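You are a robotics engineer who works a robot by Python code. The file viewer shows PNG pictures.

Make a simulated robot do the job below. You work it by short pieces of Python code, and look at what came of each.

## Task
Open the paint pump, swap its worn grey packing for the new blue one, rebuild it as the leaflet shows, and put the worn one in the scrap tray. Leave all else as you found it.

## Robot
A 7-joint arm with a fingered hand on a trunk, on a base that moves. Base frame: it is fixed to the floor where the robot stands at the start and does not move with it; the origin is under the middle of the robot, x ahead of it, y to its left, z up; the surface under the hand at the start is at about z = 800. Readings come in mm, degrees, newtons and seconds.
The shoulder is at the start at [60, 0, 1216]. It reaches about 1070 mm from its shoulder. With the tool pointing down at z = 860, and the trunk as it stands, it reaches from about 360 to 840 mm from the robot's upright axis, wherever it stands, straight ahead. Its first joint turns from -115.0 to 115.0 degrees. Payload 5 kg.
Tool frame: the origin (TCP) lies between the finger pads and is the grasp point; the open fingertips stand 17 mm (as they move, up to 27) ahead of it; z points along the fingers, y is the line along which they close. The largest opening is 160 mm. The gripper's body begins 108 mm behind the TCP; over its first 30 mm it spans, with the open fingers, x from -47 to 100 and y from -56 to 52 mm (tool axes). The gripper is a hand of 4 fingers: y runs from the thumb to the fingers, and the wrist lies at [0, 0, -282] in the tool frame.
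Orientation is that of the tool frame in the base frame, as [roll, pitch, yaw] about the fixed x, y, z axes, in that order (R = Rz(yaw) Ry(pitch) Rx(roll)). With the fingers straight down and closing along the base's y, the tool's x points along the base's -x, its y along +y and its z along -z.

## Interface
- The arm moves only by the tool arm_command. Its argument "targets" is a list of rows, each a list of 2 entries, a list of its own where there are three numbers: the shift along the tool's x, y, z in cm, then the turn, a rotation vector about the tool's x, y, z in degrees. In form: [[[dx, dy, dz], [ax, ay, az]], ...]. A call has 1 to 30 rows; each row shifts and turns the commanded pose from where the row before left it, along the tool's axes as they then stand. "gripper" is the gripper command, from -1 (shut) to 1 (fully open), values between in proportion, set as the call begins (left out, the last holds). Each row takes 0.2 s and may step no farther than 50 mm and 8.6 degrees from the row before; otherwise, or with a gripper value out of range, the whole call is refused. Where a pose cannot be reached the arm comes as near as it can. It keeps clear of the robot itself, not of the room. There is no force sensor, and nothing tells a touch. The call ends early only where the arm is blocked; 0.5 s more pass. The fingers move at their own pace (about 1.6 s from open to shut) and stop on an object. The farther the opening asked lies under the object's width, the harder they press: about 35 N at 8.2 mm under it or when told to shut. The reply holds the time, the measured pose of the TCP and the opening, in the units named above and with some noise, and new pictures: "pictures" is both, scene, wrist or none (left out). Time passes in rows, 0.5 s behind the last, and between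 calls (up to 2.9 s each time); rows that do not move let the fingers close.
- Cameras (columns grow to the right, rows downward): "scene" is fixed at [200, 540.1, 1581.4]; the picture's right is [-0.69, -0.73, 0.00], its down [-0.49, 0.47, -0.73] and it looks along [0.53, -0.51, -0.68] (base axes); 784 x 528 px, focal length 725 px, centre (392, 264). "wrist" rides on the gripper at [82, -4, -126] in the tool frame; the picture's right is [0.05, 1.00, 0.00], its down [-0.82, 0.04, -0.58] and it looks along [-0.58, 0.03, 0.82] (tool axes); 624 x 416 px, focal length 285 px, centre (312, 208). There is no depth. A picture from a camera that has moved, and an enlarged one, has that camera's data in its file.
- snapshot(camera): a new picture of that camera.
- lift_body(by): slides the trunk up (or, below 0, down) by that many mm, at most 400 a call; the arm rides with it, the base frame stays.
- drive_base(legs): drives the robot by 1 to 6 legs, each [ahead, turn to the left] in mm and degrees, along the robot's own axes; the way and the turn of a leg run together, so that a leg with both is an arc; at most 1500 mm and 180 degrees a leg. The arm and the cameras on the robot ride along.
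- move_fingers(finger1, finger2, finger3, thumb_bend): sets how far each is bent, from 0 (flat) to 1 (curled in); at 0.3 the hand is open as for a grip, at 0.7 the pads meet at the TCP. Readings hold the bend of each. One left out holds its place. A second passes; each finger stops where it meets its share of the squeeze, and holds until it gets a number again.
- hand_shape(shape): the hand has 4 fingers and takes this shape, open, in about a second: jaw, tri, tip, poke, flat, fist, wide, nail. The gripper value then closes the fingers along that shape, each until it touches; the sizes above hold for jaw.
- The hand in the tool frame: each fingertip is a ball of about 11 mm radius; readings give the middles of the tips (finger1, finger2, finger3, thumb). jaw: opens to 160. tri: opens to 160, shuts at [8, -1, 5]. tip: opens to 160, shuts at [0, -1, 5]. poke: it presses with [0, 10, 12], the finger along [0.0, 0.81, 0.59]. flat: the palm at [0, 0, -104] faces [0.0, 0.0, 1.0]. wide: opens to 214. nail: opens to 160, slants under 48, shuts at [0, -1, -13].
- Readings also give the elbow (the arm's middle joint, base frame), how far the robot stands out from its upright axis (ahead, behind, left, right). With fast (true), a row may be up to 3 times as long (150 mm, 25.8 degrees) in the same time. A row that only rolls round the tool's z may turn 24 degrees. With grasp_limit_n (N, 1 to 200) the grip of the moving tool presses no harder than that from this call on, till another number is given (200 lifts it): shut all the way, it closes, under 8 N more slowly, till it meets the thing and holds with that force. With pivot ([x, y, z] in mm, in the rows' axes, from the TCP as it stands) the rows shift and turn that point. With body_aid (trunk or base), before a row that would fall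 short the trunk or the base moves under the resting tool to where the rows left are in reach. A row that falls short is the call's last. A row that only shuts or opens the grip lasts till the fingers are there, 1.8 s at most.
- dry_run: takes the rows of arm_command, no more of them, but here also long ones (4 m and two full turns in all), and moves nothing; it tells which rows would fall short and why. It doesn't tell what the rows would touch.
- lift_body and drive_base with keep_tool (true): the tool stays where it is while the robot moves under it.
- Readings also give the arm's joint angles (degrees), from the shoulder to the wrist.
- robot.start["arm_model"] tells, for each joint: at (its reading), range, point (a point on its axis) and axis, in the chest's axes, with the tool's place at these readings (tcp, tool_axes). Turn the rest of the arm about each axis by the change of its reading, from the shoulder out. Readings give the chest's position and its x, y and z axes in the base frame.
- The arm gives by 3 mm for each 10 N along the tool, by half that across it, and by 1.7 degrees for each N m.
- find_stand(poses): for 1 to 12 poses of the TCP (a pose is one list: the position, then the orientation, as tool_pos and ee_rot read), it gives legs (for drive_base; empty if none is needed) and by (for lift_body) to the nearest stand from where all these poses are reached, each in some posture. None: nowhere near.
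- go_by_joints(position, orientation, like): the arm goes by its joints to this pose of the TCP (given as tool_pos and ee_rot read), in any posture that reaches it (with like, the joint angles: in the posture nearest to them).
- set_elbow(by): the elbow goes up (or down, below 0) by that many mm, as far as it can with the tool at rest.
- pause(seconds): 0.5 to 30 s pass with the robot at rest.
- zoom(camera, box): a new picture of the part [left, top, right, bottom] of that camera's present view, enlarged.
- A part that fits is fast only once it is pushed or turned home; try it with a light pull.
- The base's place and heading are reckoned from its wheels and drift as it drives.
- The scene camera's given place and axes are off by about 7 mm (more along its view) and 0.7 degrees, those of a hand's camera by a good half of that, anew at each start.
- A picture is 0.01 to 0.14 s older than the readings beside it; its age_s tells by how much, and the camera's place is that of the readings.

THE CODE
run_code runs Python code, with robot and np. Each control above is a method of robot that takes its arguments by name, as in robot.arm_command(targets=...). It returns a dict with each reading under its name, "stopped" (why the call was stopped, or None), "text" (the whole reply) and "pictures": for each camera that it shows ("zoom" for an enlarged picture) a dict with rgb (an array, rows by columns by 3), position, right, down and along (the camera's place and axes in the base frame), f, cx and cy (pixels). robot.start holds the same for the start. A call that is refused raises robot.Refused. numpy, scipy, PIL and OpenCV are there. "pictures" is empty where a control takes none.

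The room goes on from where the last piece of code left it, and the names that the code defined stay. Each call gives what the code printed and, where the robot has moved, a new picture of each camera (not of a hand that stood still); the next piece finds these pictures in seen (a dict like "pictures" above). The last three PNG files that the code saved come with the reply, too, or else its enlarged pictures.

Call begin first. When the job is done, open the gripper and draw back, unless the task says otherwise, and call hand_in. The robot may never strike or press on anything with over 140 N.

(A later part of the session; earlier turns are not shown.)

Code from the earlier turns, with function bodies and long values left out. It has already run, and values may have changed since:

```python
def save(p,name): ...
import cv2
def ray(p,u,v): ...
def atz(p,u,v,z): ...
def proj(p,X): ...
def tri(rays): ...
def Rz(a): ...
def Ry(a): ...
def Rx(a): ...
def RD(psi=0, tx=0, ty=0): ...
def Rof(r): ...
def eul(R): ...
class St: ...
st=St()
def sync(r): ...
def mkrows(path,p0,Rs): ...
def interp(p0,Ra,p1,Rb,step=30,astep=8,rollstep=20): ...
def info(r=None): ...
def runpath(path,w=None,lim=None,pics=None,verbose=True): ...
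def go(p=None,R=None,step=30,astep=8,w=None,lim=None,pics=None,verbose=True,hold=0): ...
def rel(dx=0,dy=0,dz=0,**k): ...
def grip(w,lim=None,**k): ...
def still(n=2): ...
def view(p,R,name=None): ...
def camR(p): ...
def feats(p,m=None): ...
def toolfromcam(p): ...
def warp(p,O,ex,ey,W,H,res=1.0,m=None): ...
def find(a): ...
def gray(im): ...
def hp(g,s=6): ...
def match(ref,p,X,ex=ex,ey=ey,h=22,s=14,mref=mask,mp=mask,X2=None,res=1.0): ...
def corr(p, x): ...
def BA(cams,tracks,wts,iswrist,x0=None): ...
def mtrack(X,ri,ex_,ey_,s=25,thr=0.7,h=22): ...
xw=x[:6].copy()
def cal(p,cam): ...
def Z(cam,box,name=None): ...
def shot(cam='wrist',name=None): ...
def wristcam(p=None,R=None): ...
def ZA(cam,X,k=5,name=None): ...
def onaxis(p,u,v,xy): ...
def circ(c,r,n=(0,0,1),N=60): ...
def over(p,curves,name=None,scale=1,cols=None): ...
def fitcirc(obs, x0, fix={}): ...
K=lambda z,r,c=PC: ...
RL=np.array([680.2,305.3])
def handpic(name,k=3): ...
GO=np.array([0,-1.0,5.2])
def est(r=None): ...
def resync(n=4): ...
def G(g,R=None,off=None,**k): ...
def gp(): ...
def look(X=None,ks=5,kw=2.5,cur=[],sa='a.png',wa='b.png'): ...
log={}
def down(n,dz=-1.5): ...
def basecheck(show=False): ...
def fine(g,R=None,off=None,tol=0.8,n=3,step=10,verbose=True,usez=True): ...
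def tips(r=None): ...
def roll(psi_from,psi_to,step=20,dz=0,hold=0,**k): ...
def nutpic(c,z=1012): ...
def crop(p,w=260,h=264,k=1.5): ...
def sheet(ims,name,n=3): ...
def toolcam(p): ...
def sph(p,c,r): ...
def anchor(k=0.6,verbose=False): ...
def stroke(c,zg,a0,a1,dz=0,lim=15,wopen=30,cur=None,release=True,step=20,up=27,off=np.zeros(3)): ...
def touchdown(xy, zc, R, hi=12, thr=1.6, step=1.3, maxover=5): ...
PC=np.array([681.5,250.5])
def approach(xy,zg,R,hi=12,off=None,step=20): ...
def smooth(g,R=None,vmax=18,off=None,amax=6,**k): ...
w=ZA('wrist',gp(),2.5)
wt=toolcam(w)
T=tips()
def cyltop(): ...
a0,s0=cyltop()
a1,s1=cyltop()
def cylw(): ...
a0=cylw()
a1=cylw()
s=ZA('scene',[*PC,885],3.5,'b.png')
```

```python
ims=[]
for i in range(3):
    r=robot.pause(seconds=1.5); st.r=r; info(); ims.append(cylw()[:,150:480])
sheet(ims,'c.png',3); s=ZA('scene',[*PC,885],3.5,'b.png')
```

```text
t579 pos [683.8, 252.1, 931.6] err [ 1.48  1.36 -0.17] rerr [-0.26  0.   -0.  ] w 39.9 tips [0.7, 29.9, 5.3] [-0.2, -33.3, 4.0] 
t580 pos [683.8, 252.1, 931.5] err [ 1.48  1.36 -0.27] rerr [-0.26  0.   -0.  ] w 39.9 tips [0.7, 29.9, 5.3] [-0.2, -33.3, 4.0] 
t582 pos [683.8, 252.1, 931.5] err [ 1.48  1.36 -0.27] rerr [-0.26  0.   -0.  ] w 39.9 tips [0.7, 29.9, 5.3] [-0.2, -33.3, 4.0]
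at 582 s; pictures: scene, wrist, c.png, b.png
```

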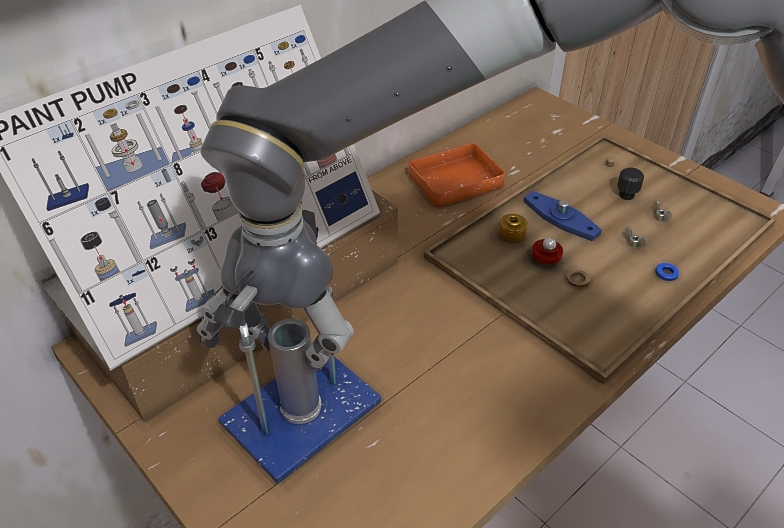

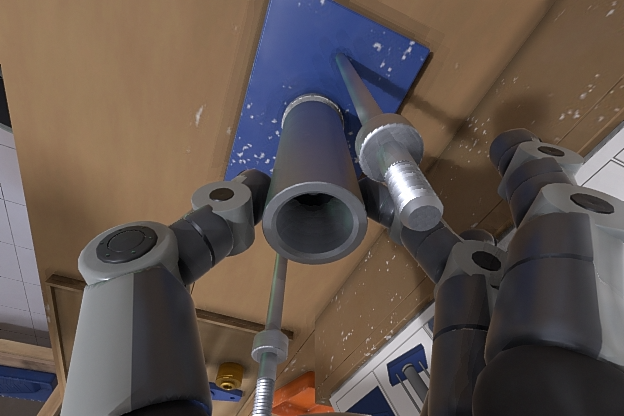

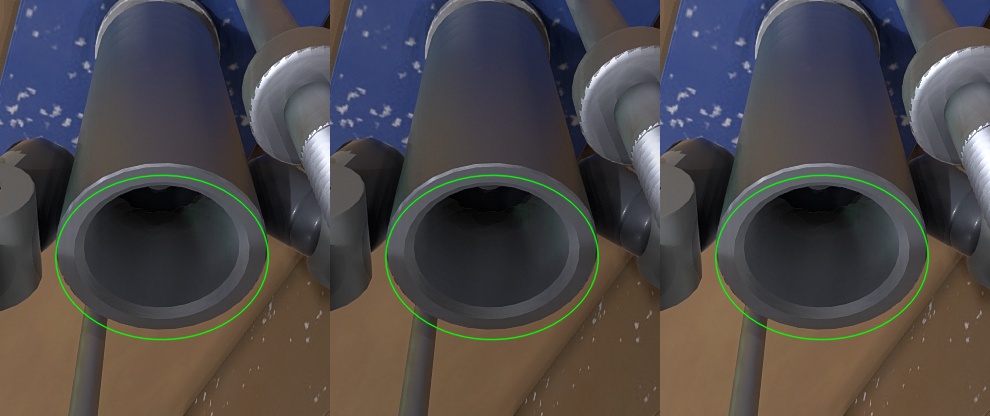

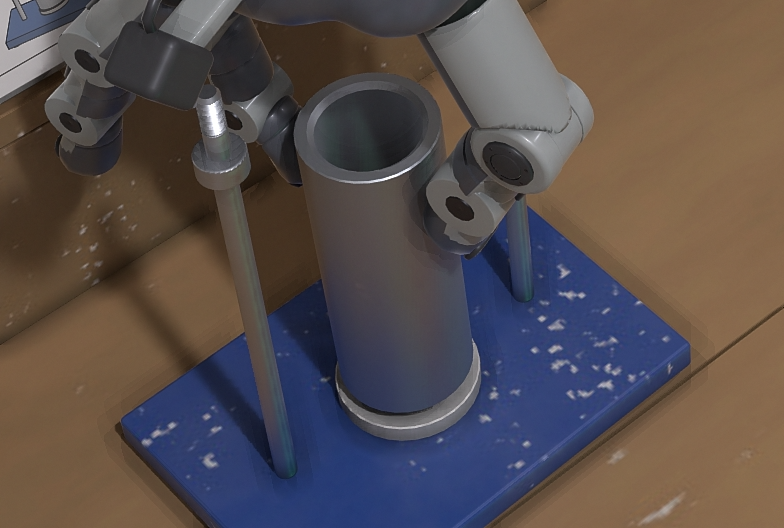

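```python
ims=[];ss=[]
for i in range(3):
    rel(dz=8,step=2,hold=1); ims.append(cylw()[:,150:480]); ss.append(ZA('scene',[*PC,885],3.5)['rgb'][:,200:600])
    if st.r['width']<35: break
sheet(ims,'c.png',3); sheet(ss,'b.png',3)
```

```text
t583 pos [682.6, 251.3, 939.1] err [ 0.28  0.56 -0.67] rerr [-0.26  0.   -0.  ] w 39.8 tips [0.7, 29.9, 5.3] [-0.2, -33.3, 4.0] 
t584 pos [682.1, 251.9, 947.2] err [-0.22  1.16 -0.57] rerr [-0.23 -0.09 -0.  ] w 39.8 tips [0.7, 29.9, 5.3] [-0.2, -33.3, 4.0] 
t585 pos [682.7, 251.5, 953.6] err [ 0.38  0.76 -2.17] rerr [-0.26  0.   -0.  ] w 39.8 tips [0.7, 29.9, 5.3] [-0.2, -33.3, 4.0]
at 585 s; pictures: scene, wrist, c.png, b.png
```

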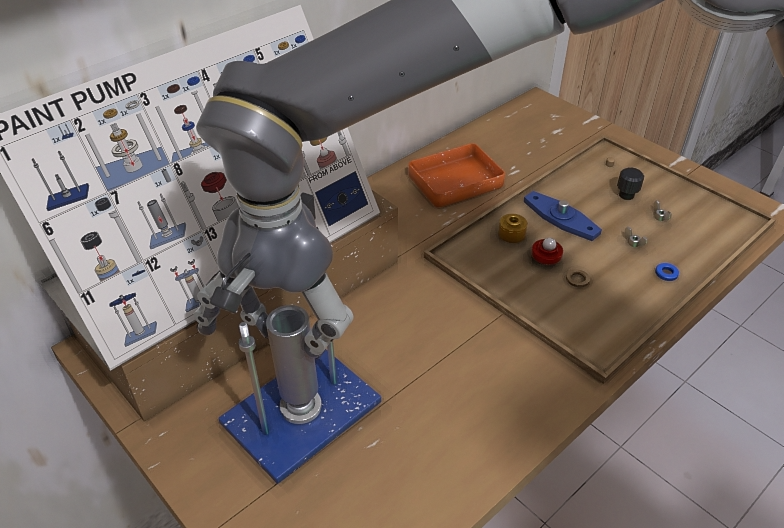

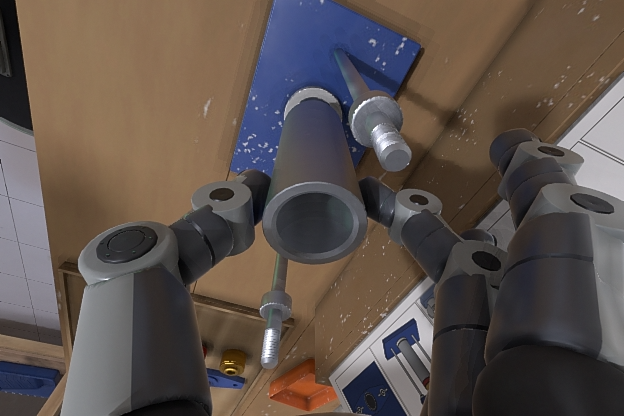

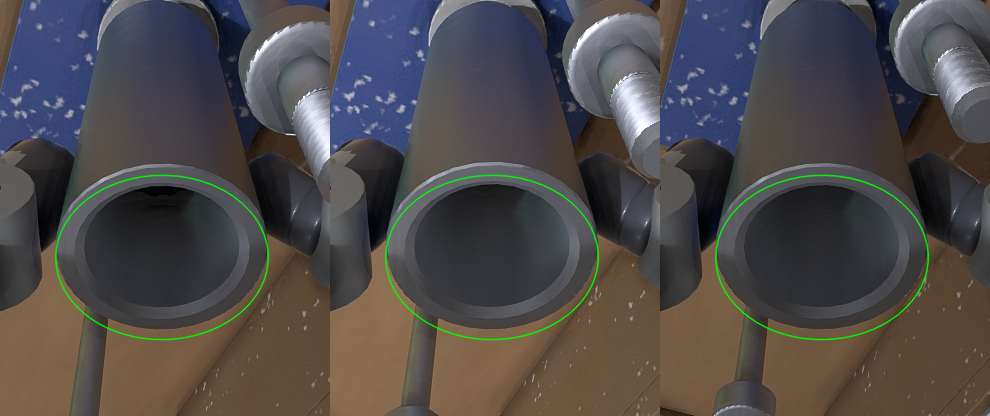

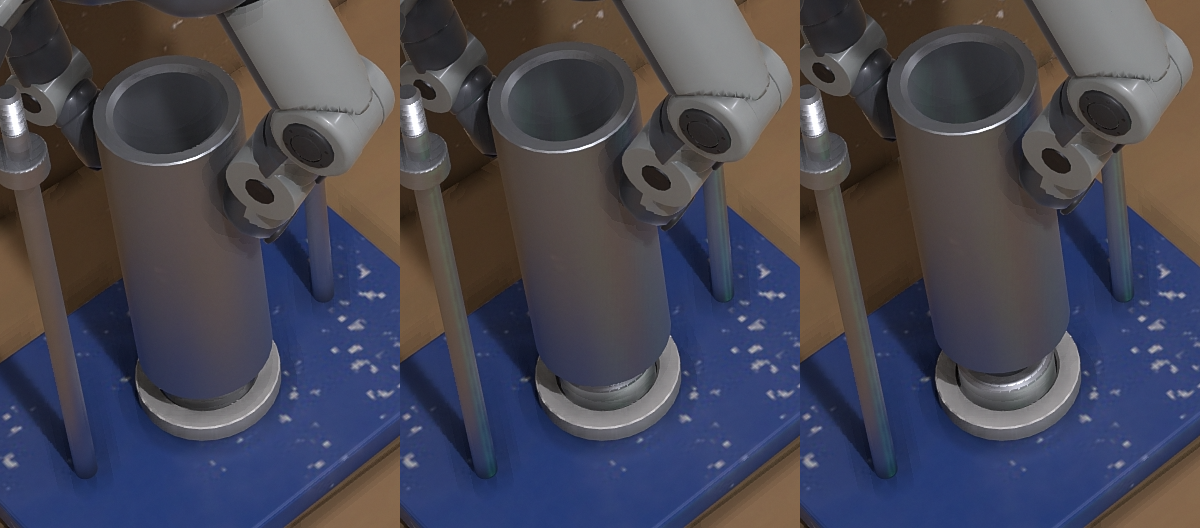

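```python
ims=[];ss=[]
for i in range(3):
    rel(dz=30,step=3,hold=1); ims.append(cylw()[:,150:480]); p=ZA('scene',[*PC,885],3.5); ss.append(p['rgb'][:,200:600]); log['cyl']['s_%d'%i]=p
    if st.r['width']<35: break
sheet(ims,'c.png',3); sheet(ss,'b.png',3); basecheck()
```

```text
t588 pos [680.9, 252.1, 983.6] err [-1.42  1.36 -2.17] rerr [-0.26  0.   -0.  ] w 10.4 tips [0.6, 15.0, 5.6] [0.7, -19.7, 3.7] 
base shift [[-0.02, 0.04], [-0.14, 0.12], [-0.04, 0.08]]
at 588 s; pictures: scene, wrist, c.png, b.png
```

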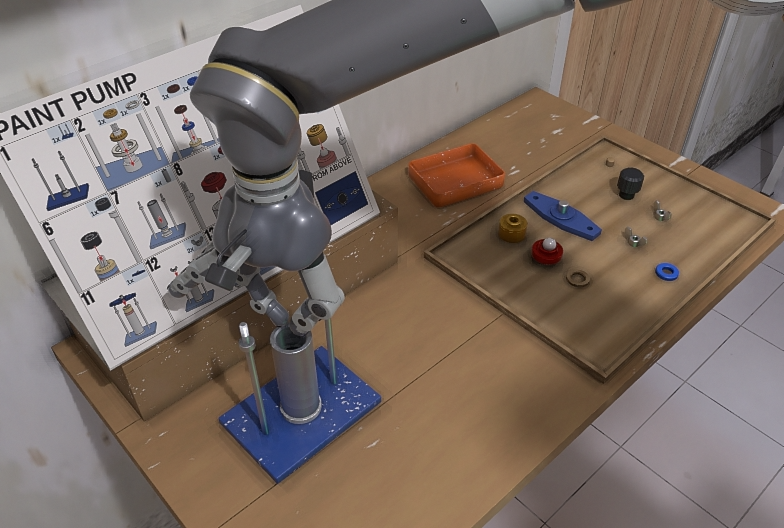

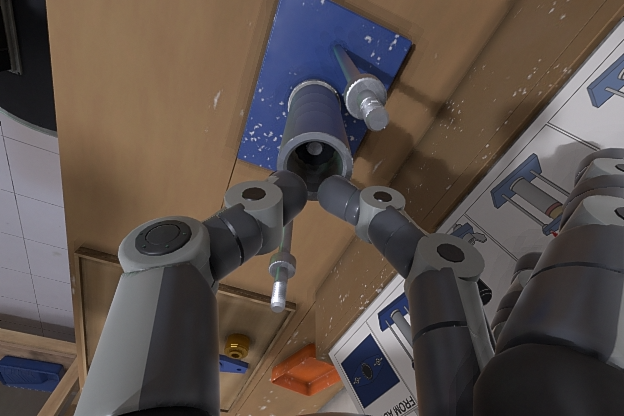

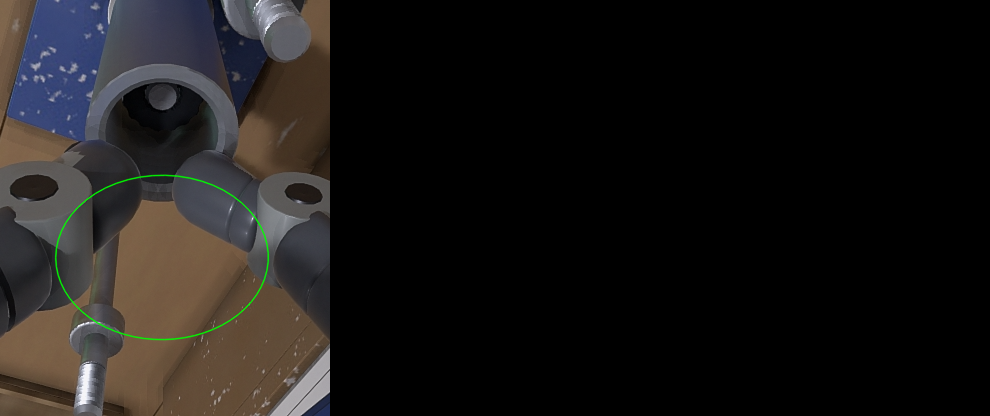

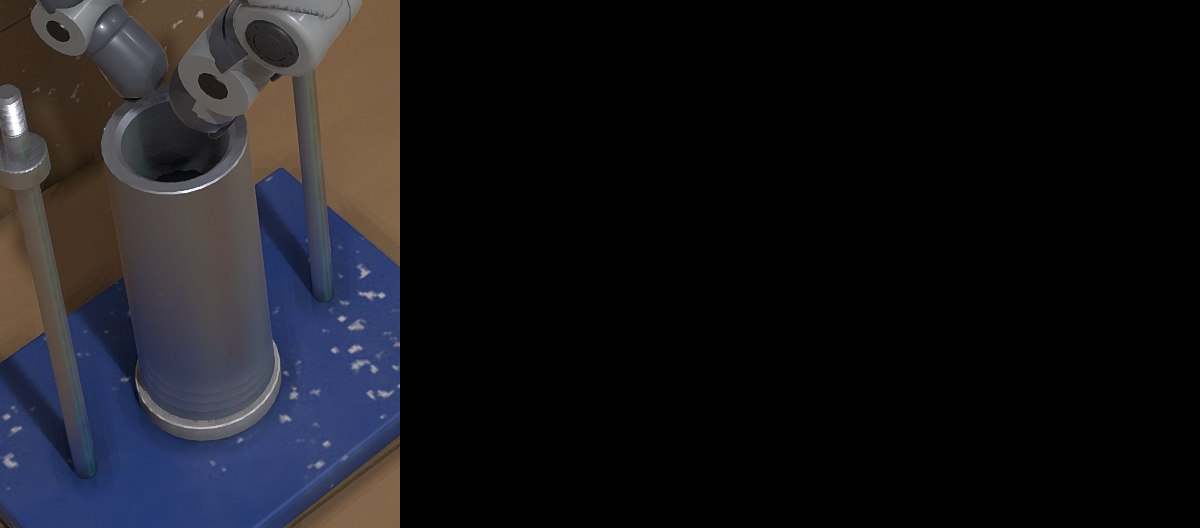

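```python
rel(dz=70,step=20,verbose=False,w=60)
go(R=RD(-89),verbose=False)
r=robot.hand_shape(shape='jaw'); st.r=r
grip(72,hold=3); print(st.r['fingertips'])
G([*PC,1000],RD(-89),step=20,verbose=False,hold=1); anchor(0.7,True)
G([*PC,950],RD(-89),step=15,verbose=False,hold=1); anchor(0.5,True)
w=shot('wrist','a.png')
approach([681.3,250.3],916,RD(-89),hi=12)
s=ZA('scene',[*PC,930],3,'b.png')
```

```text
t594 pos [684.0, 250.8, 1054.6] err [ 1.68  0.06 -1.17] rerr [-0.2  0.1  0.3] w 71.7 tips [-0.7, 45.9, 5.9] [-0.5, -48.4, 4.2] 
[[29.6, 47.0, 6.0], [-0.7, 45.9, 5.9], [-30.1, 46.2, 6.6], [-0.5, -48.4, 4.2]]
anchor [ 0.87  1.13 -1.69] [-0.27  0.13  0.22]
anchor [-0.34  1.55  0.5 ] [ 0.09 -0.07 -0.12]
approach resid [ 1.14 -0.99  0.28]
at 599 s; pictures: scene, wrist, a.png, b.png
```

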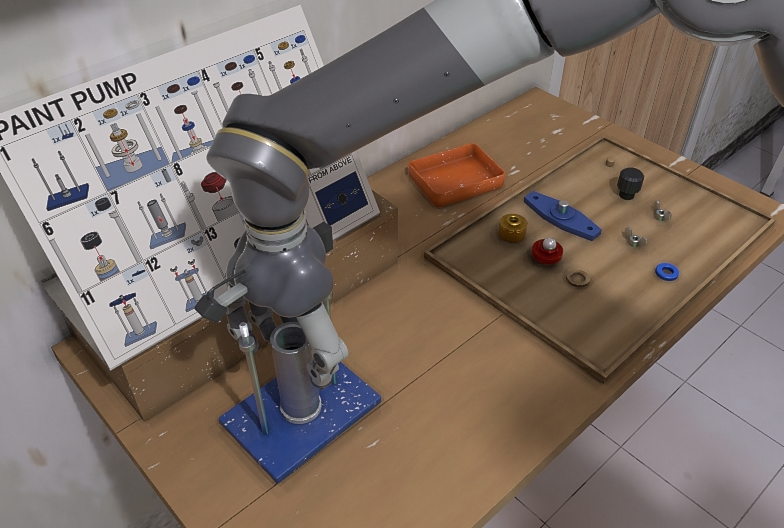

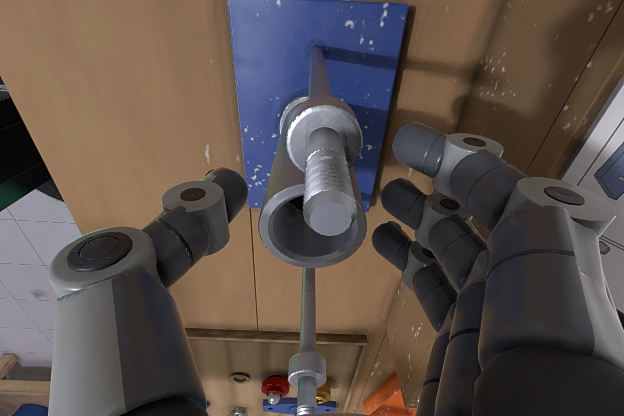

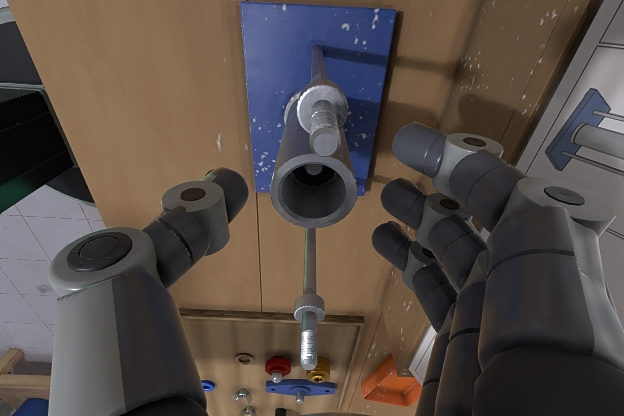

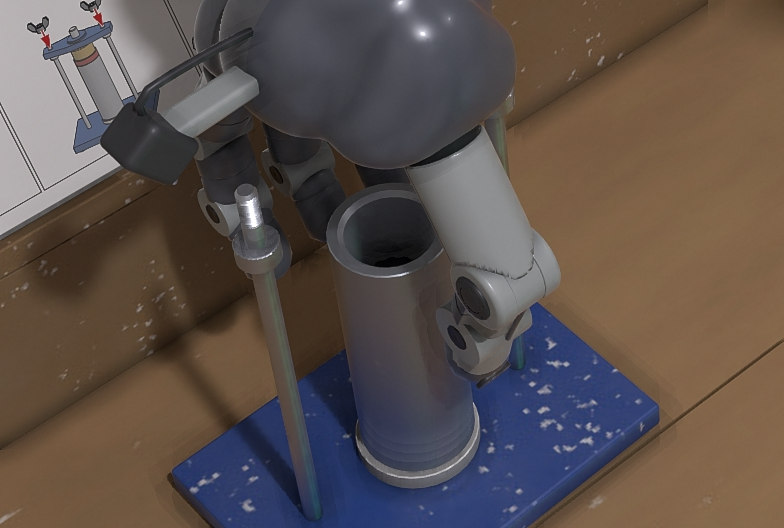

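```python
grip(0,lim=30,hold=4); print(st.r['fingertips']); log['cyl']=dict(g=gp()+est()[0]-st.p,psi=-89); print(log['cyl'])
ims=[cylw()[:,150:480]];ss=[ZA('scene',[*PC,885],3.5)['rgb'][:,200:600]]
for i in range(3):
    rel(dz=8,step=2,hold=1); print(st.r['fingertips']); ims.append(cylw()[:,150:480]); ss.append(ZA('scene',[*PC,885],3.5)['rgb'][:,200:600])
    if st.r['width']<33: break
sheet(ims,'c.png',4); sheet([cv2.resize(x,None,fx=.8,fy=.8) for x in ss],'b.png',4)
```

```text
t601 pos [684.5, 250.5, 922.2] err [1.74 0.58 0.89] rerr [ 0.08 -0.17 -0.07] w 32.9 tips [0.0, 33.7, 6.8] [1.0, -36.7, 3.7] 
[[29.9, 13.7, 6.9], [0.0, 33.7, 6.8], [-30.2, 13.0, 5.7], [1.0, -36.7, 3.7]]
{'g': array([682.52, 249.58, 916.41]), 'psi': -89}
t603 pos [678.7, 251.5, 932.2] err [-4.06  1.58  2.89] rerr [0.24 1.54 0.13] w 23.4 tips [-0.1, 34.3, 5.5] [0.5, -24.9, 1.1] 
[[29.6, -3.3, 0.8], [-0.1, 34.3, 5.5], [-29.8, -5.0, 1.2], [0.5, -24.9, 1.1]]
at 603 s; pictures: scene, wrist, c.png, b.png
```

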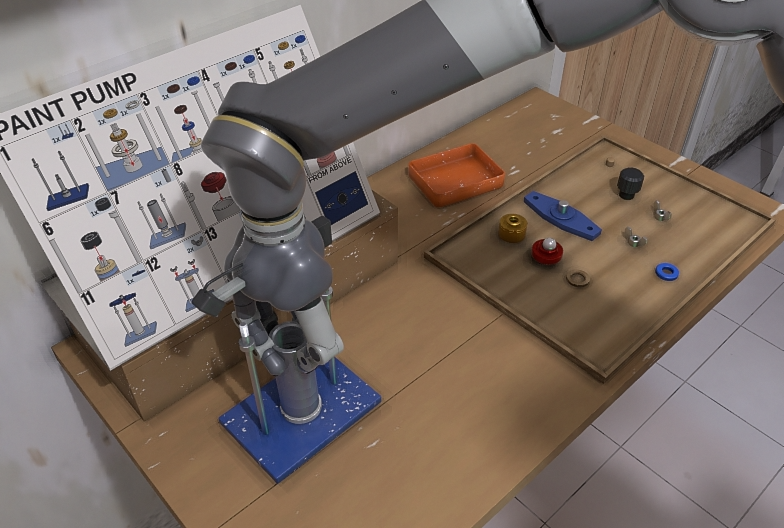

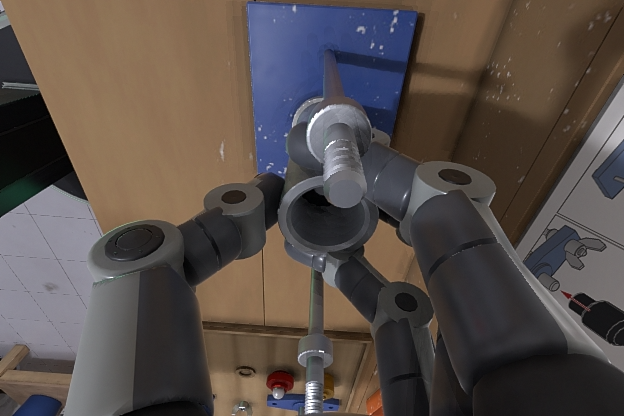

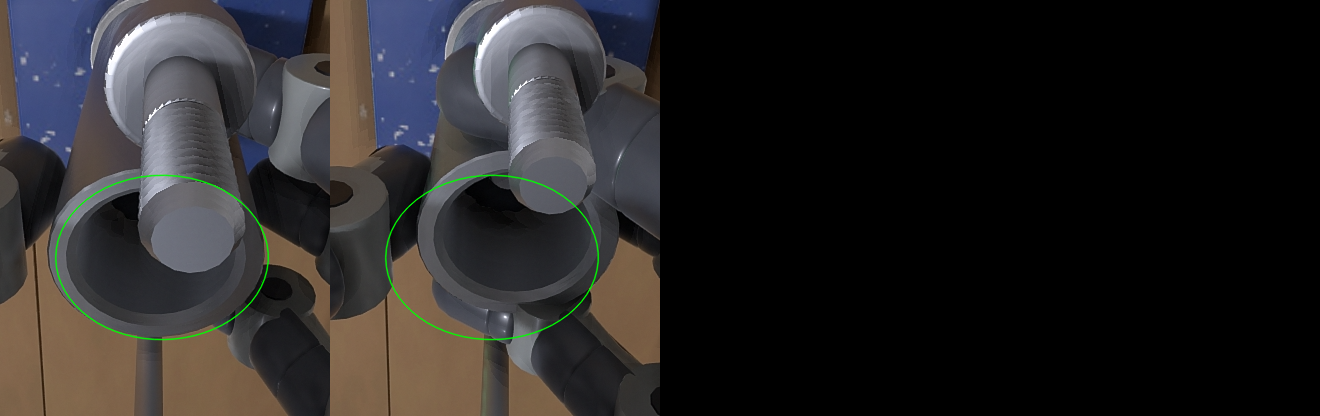

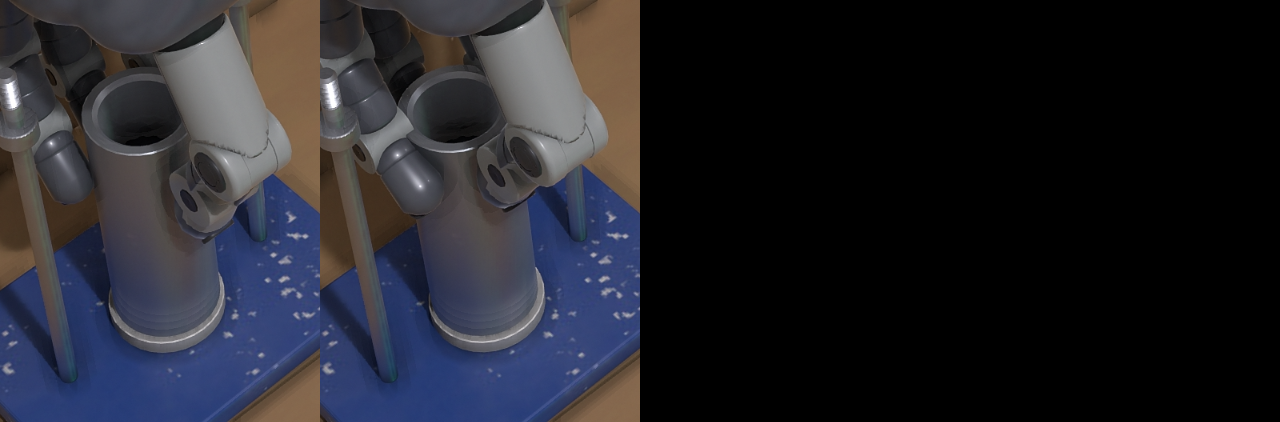

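```python
grip(72,hold=4); print(st.r['fingertips']); anchor(0.7,True)
G([*PC,1050],RD(-89),step=15,hold=1); basecheck()
r=robot.hand_shape(shape='tip'); st.r=r
grip(68,hold=3); go(R=RD(-70),hold=1)
s=ZA('scene',[*PC,885],3.5); over(s,[K(951.3,23.5),K(824,24)],'a.png');
```

```text
t608 pos [683.8, 249.9, 928.6] err [ 1.04 -0.02 -0.71] rerr [0.07 0.13 0.03] w 71.7 tips [0.2, 46.0, 7.9] [0.3, -49.2, 3.6] 
[[29.5, 45.4, 7.6], [0.2, 46.0, 7.9], [-30.6, 46.3, 5.3], [0.3, -49.2, 3.6]]
anchor [ 1.07 -0.42 -0.74] [0.11 0.09 0.08]
t610 pos [684.2, 248.9, 1055.0] err [ 1.7  -1.62 -0.2 ] rerr [0.2 0.  0. ] w 71.8 tips [0.2, 46.0, 7.9] [0.3, -49.2, 3.6] 
base shift [[0.15, -0.05], [0.04, 0.05], [0.14, -0.01]]
t614 pos [684.2, 248.8, 1054.5] err [ 1.7  -1.72 -0.7 ] rerr [0.2 0.1 0. ] w 68.4 tips [0.0, 44.4, 6.3] [-0.3, -47.6, 4.0] 
t615 pos [683.0, 249.6, 1054.0] err [ 0.5  -0.92 -1.2 ] rerr [0.15 0.16 0.4 ] w 68.4 tips [0.0, 44.4, 6.3] [-0.3, -47.6, 4.0]
at 615 s; pictures: scene, wrist, a.png
```

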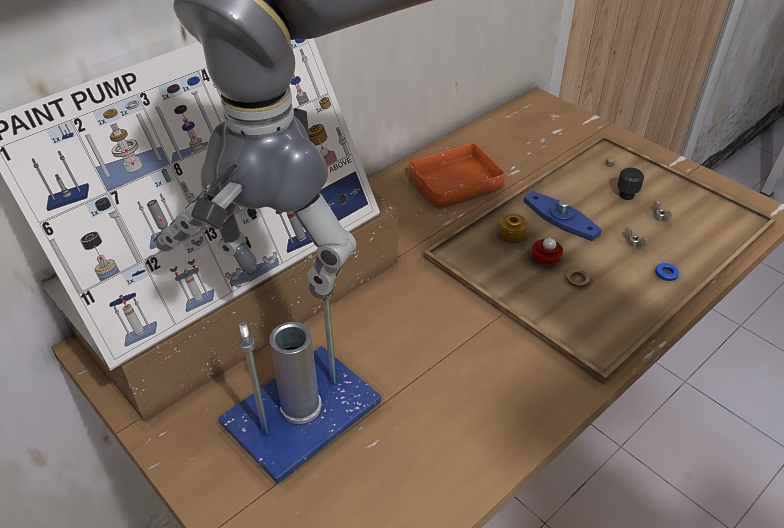

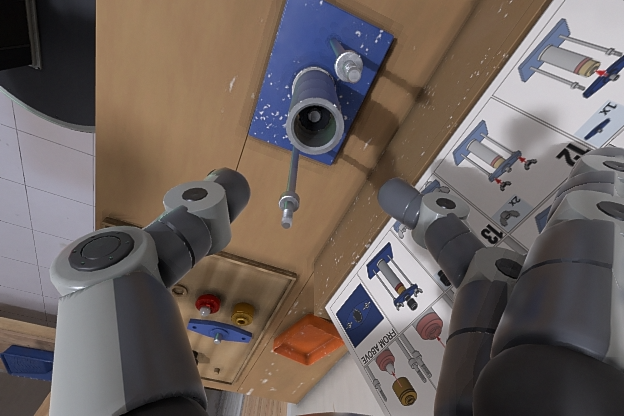

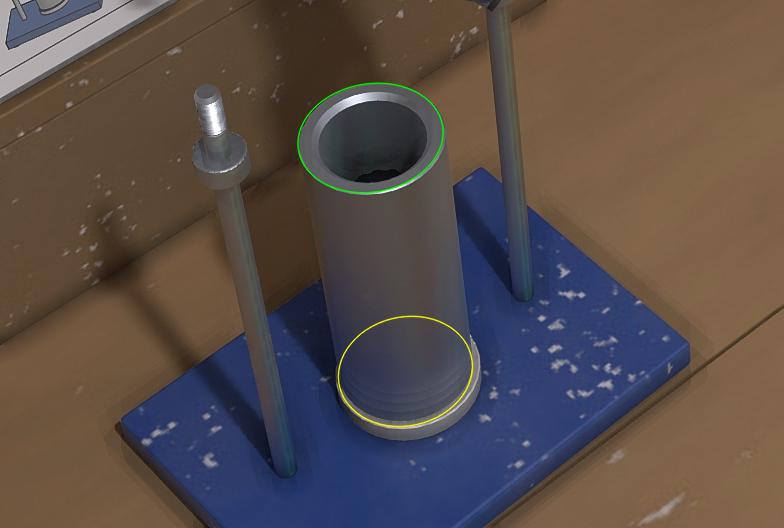

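```python
G([*PC,1000],RD(-70),step=20,verbose=False,hold=1); anchor(0.6)
approach(PC,915,RD(-70),hi=20)
grip(0,lim=15,hold=3); log['cyl']=dict(g=gp()+est()[0]-st.p,psi=-70); print(log['cyl'])
CB=[156,120,468,328]
def inhand(): return Z('wrist',CB)
class Trk:
    def __init__(s,zt,r0,r1):
        s.p=inhand(); wt=toolcam(s.p); m=np.zeros((416,624),np.uint8)
        for r,val in ((r1,255),(r0,0)):
            cv2.fillPoly(m,[np.array([proj(wt,X) for X in circ([0,-1,zt],r)]).astype(np.int32)],val)
        ys,xs_=np.nonzero(m); s.b=(xs_.min(),ys.min(),xs_.max(),ys.max()); x0,y0,x1,y1=s.b
        s.T=cv2.GaussianBlur(gray(s.p['rgb']),(0,0),1)[y0:y1,x0:x1]; s.m=(m[y0:y1,x0:x1]>0).astype(np.float32)
    def __call__(s):
        s.last=inhand(); g=cv2.GaussianBlur(gray(s.last['rgb']),(0,0),1)
        c=cv2.matchTemplate(g,s.T,cv2.TM_CCOEFF_NORMED,mask=s.m); c[~np.isfinite(c)]=0
        j,i=np.unravel_index(c.argmax(),c.shape); return i-s.b[0],j-s.b[1],round(float(c.max()),2)
trk=Trk(5.2-36,13,22)
log['cyl']['w0']=trk.p
def liftcyl(n,dz=4,maxs=14,axis=None):
    axis=PC if axis is None else axis
    for i in range(n):
        rel(dz=dz,step=2,hold=0,verbose=False); q,Q=est(); g=q+Q@GO; t=trk()
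        print('G',g,'errz %.1f'%(q-st.p)[2],'w',st.r['width'],'slip px',t)
        if abs(t[1])>maxs or st.r['width']<35: print('slip stop'); break
        e=g[:2]-axis
        if np.abs(e).max()>0.8: st.p=st.p+0.4*np.array([*e,0]); go(np.array([*(st.p[:2]-0.4*e),st.p[2]]),verbose=False)
liftcyl(9)
save(trk.last,'c.png'); s=ZA('scene',[*PC,885],3.5,'b.png')
```

```text
approach resid [-1.53 -1.58  1.25]
t621 pos [683.2, 248.8, 920.2] err [ 1.37 -1.41 -0.5 ] rerr [ 0.01  0.22 -0.  ] w 40.5 tips [-0.2, 30.1, 5.7] [-0.5, -33.5, 3.7] 
{'g': array([681.7 , 249.01, 914.62]), 'psi': -70}
G [680.66 249.99 917.21] errz -2.3 w 40.5 slip px (np.int64(0), np.int64(-1), 0.99)
G [683.19 245.69 924.03] errz 0.5 w 37.6 slip px (np.int64(1), np.int64(-69), 0.72)
slip stop
at 624 s; pictures: scene, wrist, c.png, b.png
```

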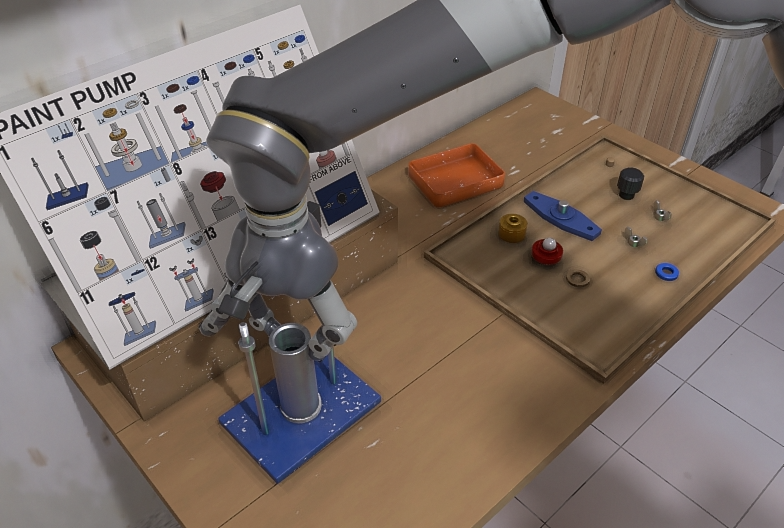

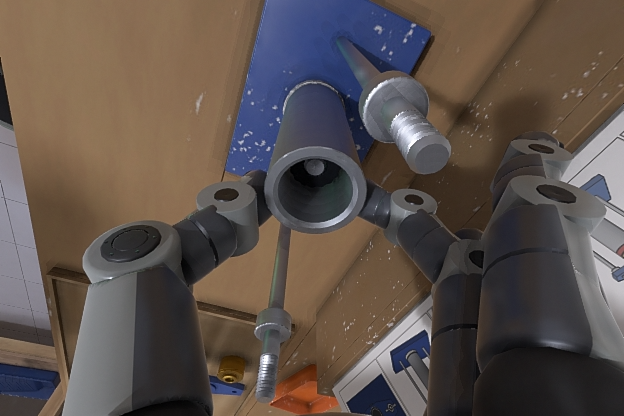

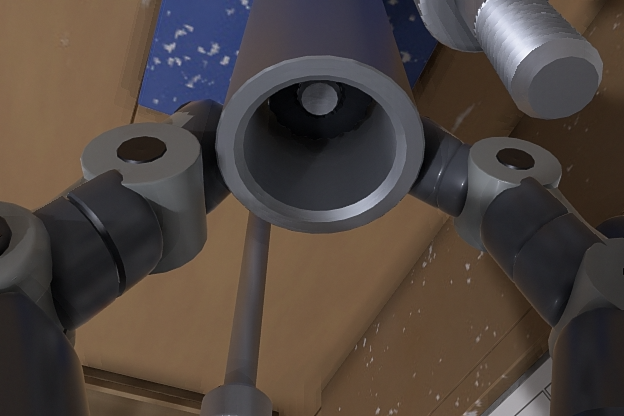

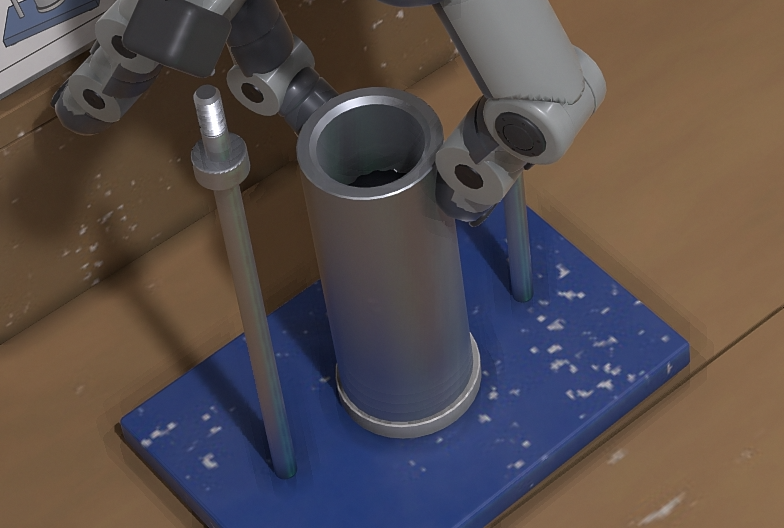

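```python
print(st.r['fingertips'],st.r['ee_rot']); basecheck()
grip(70,hold=4); anchor(0.7,True); basecheck(True)
s=ZA('scene',[*PC,885],3.5); over(s,[K(951.3,23.5),K(824,24)],'a.png');
```

```text
[[30.3, 102.4, 1.8], [-0.1, 27.0, 5.6], [-30.2, 96.3, 4.4], [-0.1, -32.2, 4.5]] [-180.0, 0.4, 109.9]
base shift [[0.19, 0.15], [-0.14, 0.23], [-0.04, 0.32]]
t630 pos [682.3, 249.9, 927.5] err [ 0.47 -0.31 -1.2 ] rerr [-0.09  0.18 -0.1 ] w 68.7 tips [0.1, 45.5, 5.8] [0.1, -47.2, 2.9] 
anchor [-0.31 -0.63 -0.56] [-0.14  0.19 -0.04]
base shift [[0.19, 0.15], [-0.15, 0.24], [-0.04, 0.32]]
at 630 s; pictures: scene, wrist, c.png, a.png
```

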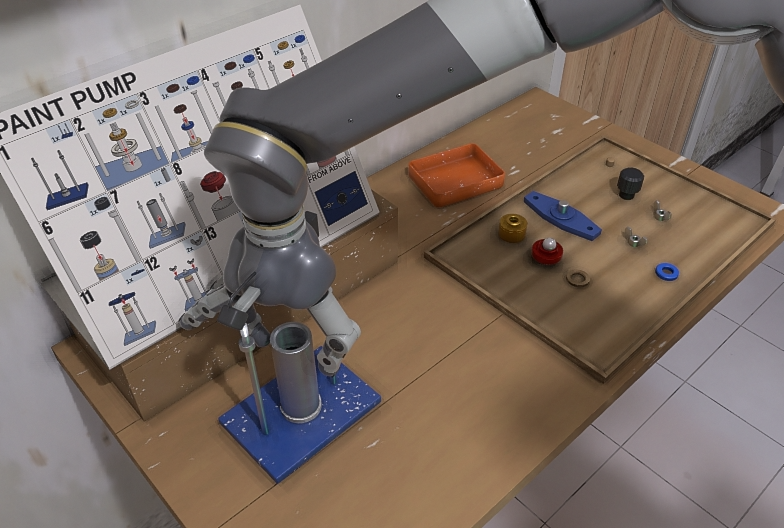

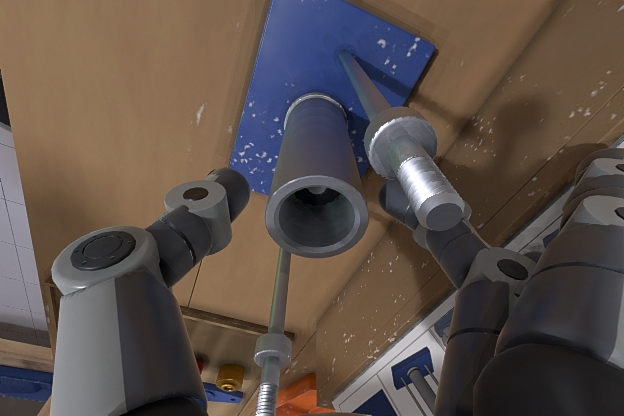

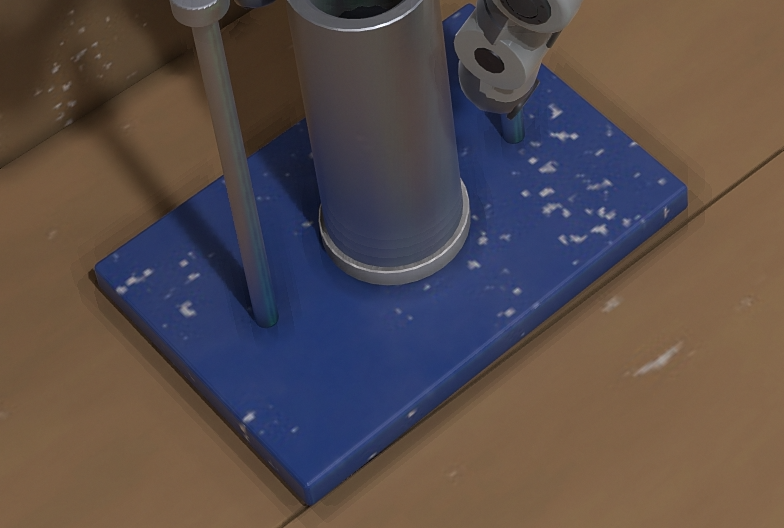

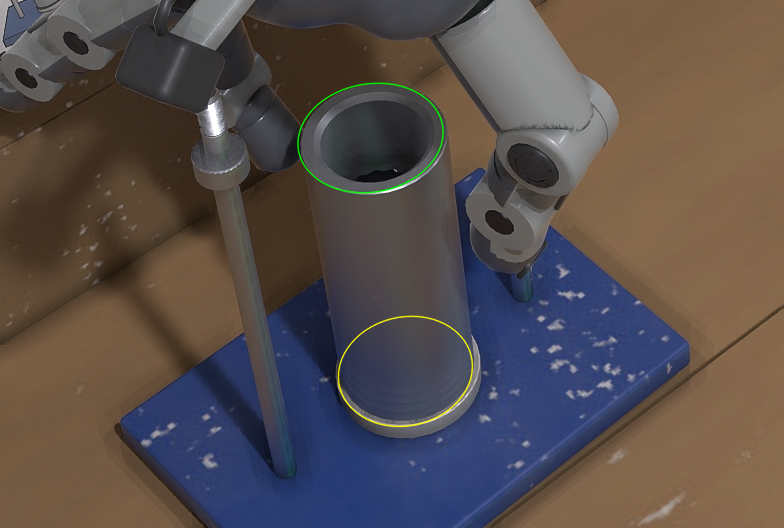

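```python
p=trk.last
print(p['position'],trk.p['position'],toolfromcam(corr(p,-xw)), toolfromcam(corr(trk.p,-xw))[0])
a=over(trk.p,[K(951.3,23.5),K(1014.5,3,RL),K(986,9,RL)]); b=over(p,[K(951.3,23.5),K(1014.5,3,RL),K(986,9,RL)])
sheet([a,b],'a.png',2)
print(st.r['text'])
```

```text
[ 650.42  317.86 1059.88] [ 648.42  325.05 1044.48] (array([684.33, 242.52, 935.21]), array([[-0.34,  0.94,  0.01],
       [ 0.94,  0.34, -0.  ],
       [-0.01,  0.01, -1.  ]])) [682.15 250.04 919.58]
time: 629.5
tool_pos: [682.3, 249.9, 927.5]
ee_rot: [-179.9, 0.1, 109.9]
width: 68.7
shape: tip
bend: [0.02, 0.53, 0.02, 0.53]
fingertips: [[30.8, 125.7, -14.8], [0.1, 45.5, 5.8], [-29.4, 124.5, -14.5], [0.1, -47.2, 2.9]]
joint angles: [-2.2, 58.3, 33.9, 73.9, -52.9, 68.1, 2.8]
elbow: [407.4, 37.2, 1390.1]
joints allow a turn about the tool's z of: [250.0, -180.0]
trunk travel left (down, up): [-825.0, 165.0]
robot x, y, heading: [0.8, 1.4, -0.0]
stands out: [827.0, 302.0, 352.0, 345.0]
chest position: [0.7, -0.7, 1215.5]
chest axes: [[1.0, -0.0001, -0.0001], [0.0001, 1.0, -0.0001], [0.0001, 0.0001, 1.0]]
at 630 s; pictures: a.png
```

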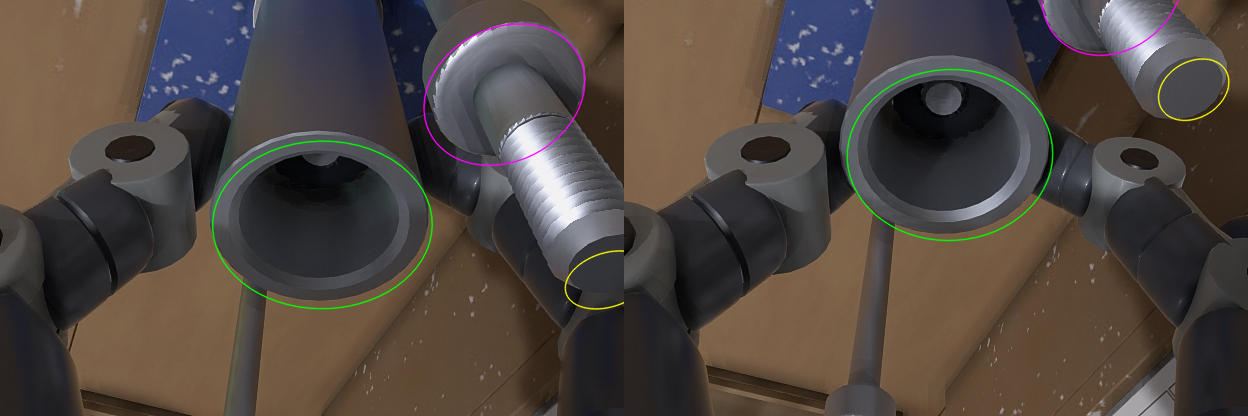

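```python
from scipy.ndimage import map_coordinates
def findcirc(p,c0,rr,span=4.0,res=0.12,th=None,name=None):
    # p: picture with a camera pose in some frame; c0: first guess (x,y,z) in that frame; rr: radius range
    c0=np.array(c0,float); Rm=rr[1]+span+1; n=int(2*Rm/res)
    im,mk=warp(p,c0-[Rm,Rm,0],np.array([1.,0,0]),np.array([0,1.,0]),n,n,res)
    f=cv2.GaussianBlur(im.astype(np.float32),(0,0),1.3)
    gx=cv2.Sobel(f,cv2.CV_32F,1,0)/8; gy=cv2.Sobel(f,cv2.CV_32F,0,1)/8
    t=np.radians(np.arange(0,360,4.)) if th is None else np.radians(th); rs=np.arange(rr[0],rr[1]+1e-6,res)
    ct,sn=np.cos(t),np.sin(t)
    def prof(dx,dy):
        u=((Rm+dx+np.outer(rs,ct))/res).astype(np.float32); v=((Rm+dy+np.outer(rs,sn))/res).astype(np.float32)
        a=cv2.remap(gx,u,v,cv2.INTER_LINEAR); b=cv2.remap(gy,u,v,cv2.INTER_LINEAR)
        gr=np.linalg.norm(a*ct[None,:,None]+b*sn[None,:,None],axis=2); gt=np.linalg.norm(-a*sn[None,:,None]+b*ct[None,:,None],axis=2)
        return np.sqrt(np.clip(gr-gt,0,12)).mean(1)
    best=np.zeros(2)
    for s_,k in ((span,0.3),(0.36,0.06)):
        g=np.arange(-s_,s_+1e-6,k); sc=np.array([[(prof(best[0]+a,best[1]+b)**4).sum() for a in g] for b in g])
        j,i=np.unravel_index(sc.argmax(),sc.shape); best=best+[g[i],g[j]]
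    pr=prof(*best); pk=[(round(float(rs[i]),2),round(float(pr[i]),2)) for i in range(1,len(rs)-1) if pr[i]>pr[i-1] and pr[i]>=pr[i+1] and pr[i]>0.5*pr.max()]
    c=c0+[best[0],best[1],0]
    if name: over(p,[circ(c,r) for r,_ in pk]+[[c]],name,1.5)
    return c,pk
def seecirc(zw,rr,k=2.5,name=None,xy=None,span=4.0,th=None):
    # circle at world height zw near xy -> its centre in the tool frame
    q,Q=est(); xy=PC if xy is None else xy
    ct=Q.T@(np.array([*xy,zw])-q)
    w=ZA('wrist',[*xy,zw],k); c,pk=findcirc(toolcam(w),ct,rr,span=span,name=name,th=th); return c,pk,q,Q
G([*PC,935],RD(-70),step=8,hold=1)
c,pk,q,Q=seecirc(951.3,(16.5,24),name='a.png'); print(c,pk,q+Q@c)
G([*PC,911],RD(-70),step=6,hold=1)
c,pk,q,Q=seecirc(951.3,(16.5,24),2,name='b.png'); print(c,pk,q+Q@c)
```

```text
t630 pos [681.4, 251.8, 939.5] err [-1.04  0.96 -0.7 ] rerr [-0.19 -0.07 -0.1 ] w 68.7 tips [0.1, 45.5, 5.8] [0.1, -47.2, 2.9] 
[  1.77  -1.18 -11.65] [(19.38, 2.73), (22.98, 2.64), (23.46, 2.39)] [680.09 252.69 951.29]
t631 pos [683.6, 251.0, 916.6] err [1.16 0.16 0.4 ] rerr [-0.15 -0.48 -0.1 ] w 68.7 tips [0.1, 45.5, 5.8] [0.1, -47.2, 2.9] 
[  1.98  -1.5  -35.17] [(23.34, 3.21)] [680.71 252.02 951.29]
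at 631 s; pictures: scene, wrist, a.png, b.png
```

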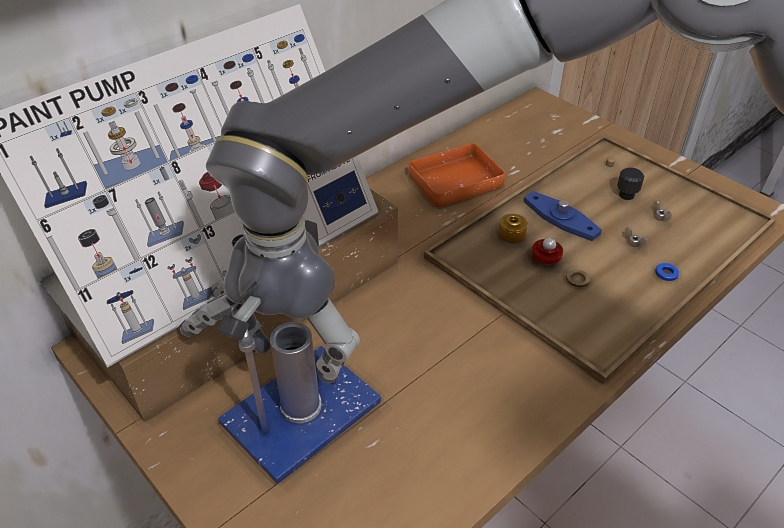

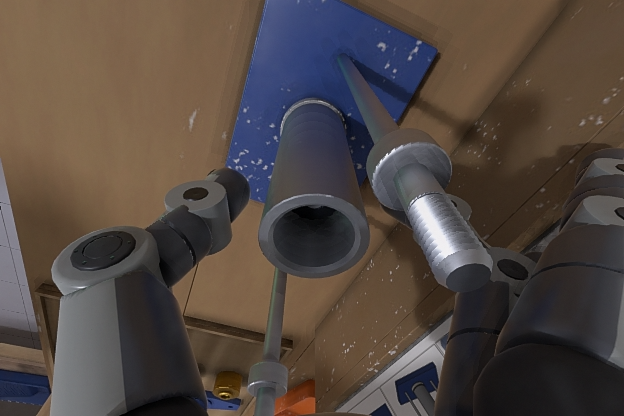

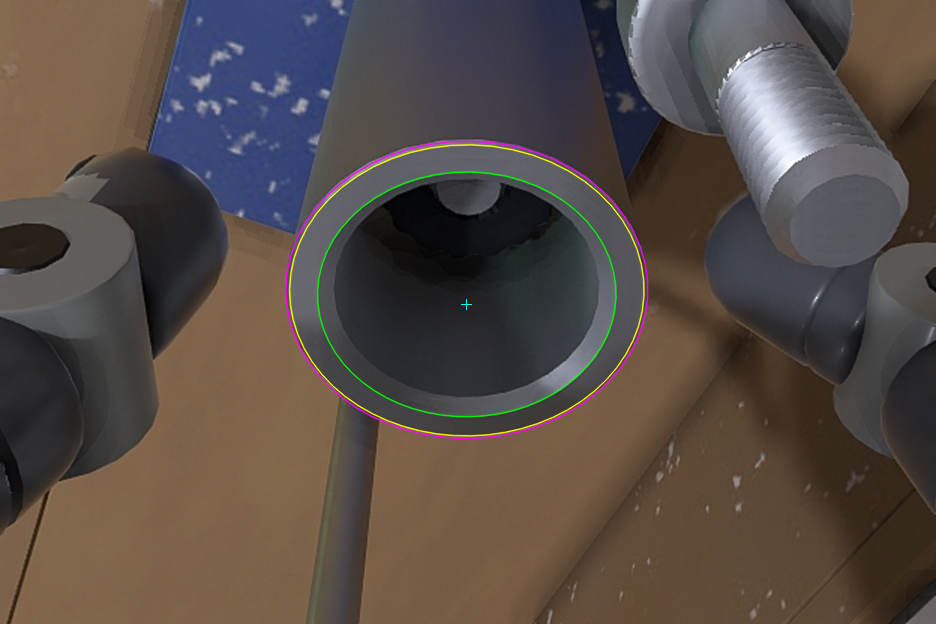

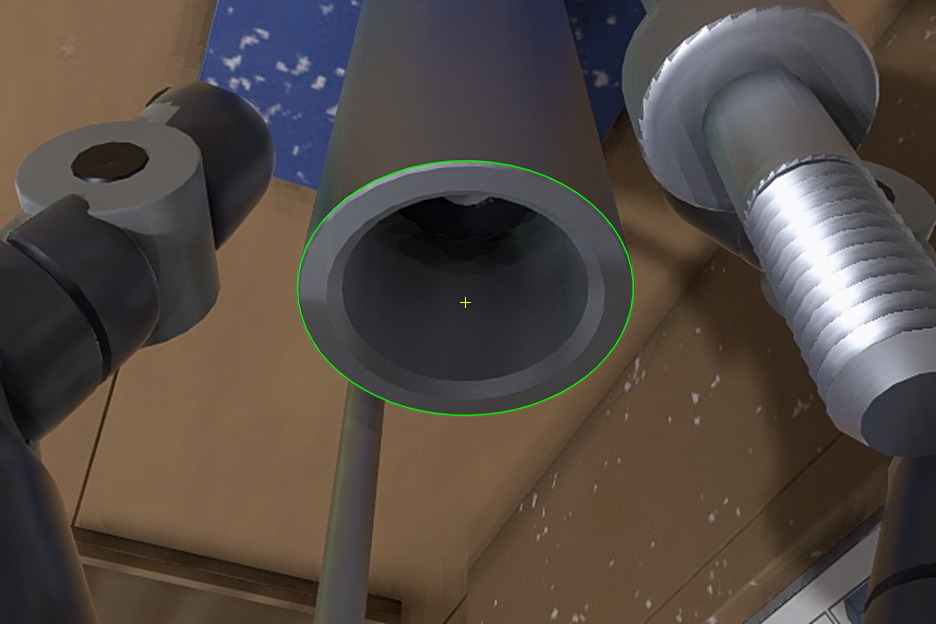

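```python
G([*PC,1045],RD(-70),step=20,verbose=False)
obs=[]
cur=-70
for psi in (-70,20,-160,-250,-70):
    if psi!=cur: roll(cur,psi,step=24,verbose=False)
    cur=psi
    for dz in (0,-6):
        G([*PC,1045+dz],RD(psi),hold=1,verbose=False)
        c,pk,q,Q=seecirc(951.3,(18.5,23.2),4); X=q+Q@c; o=q+Q@wristcam(np.zeros(3),np.eye(3))['position']
        obs.append((o,(X-o)/np.linalg.norm(X-o))); print(psi,X,pk)
print(tri(obs))
s=ZA('scene',[*PC,951],6); c,pk=findcirc(s,[*PC,951.3],(18.5,23.2),name='a.png'); print(c,pk)
```

```text
-70 [679.98 250.16 951.31] [(19.58, 2.9)]
-70 [680.58 251.15 951.3 ] [(19.58, 2.88)]
20 [680.99 250.08 951.3 ] [(19.58, 2.97)]
20 [681.95 250.94 951.3 ] [(19.58, 2.97)]
-160 [680.95 251.55 951.3 ] [(19.46, 3.46)]
-160 [681.73 252.03 951.3 ] [(19.34, 3.46)]
-250 [682.61 251.78 951.3 ] [(19.58, 3.36)]
-250 [682.07 250.62 951.3 ] [(19.46, 3.31), (23.06, 2.92)]
-70 [681.72 251.18 951.3 ] [(19.58, 2.89)]
-70 [680.72 251.64 951.3 ] [(19.58, 2.84)]
(array([681.34, 251.08, 950.75]), [np.float64(1.6818580454452599), np.float64(0.6860224095228473), np.float64(0.9125841936626121), np.float64(0.7662459825740945), np.float64(0.6915865956138356), np.float64(0.875462770890621), np.float64(1.4780588403815265), np.float64(0.6770967727941578), np.float64(0.4595124968287566), np.float64(0.6276356249413575)])
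[680.8  250.28 951.3 ] [(19.58, 2.33)]
at 645 s; pictures: scene, wrist, a.png
```

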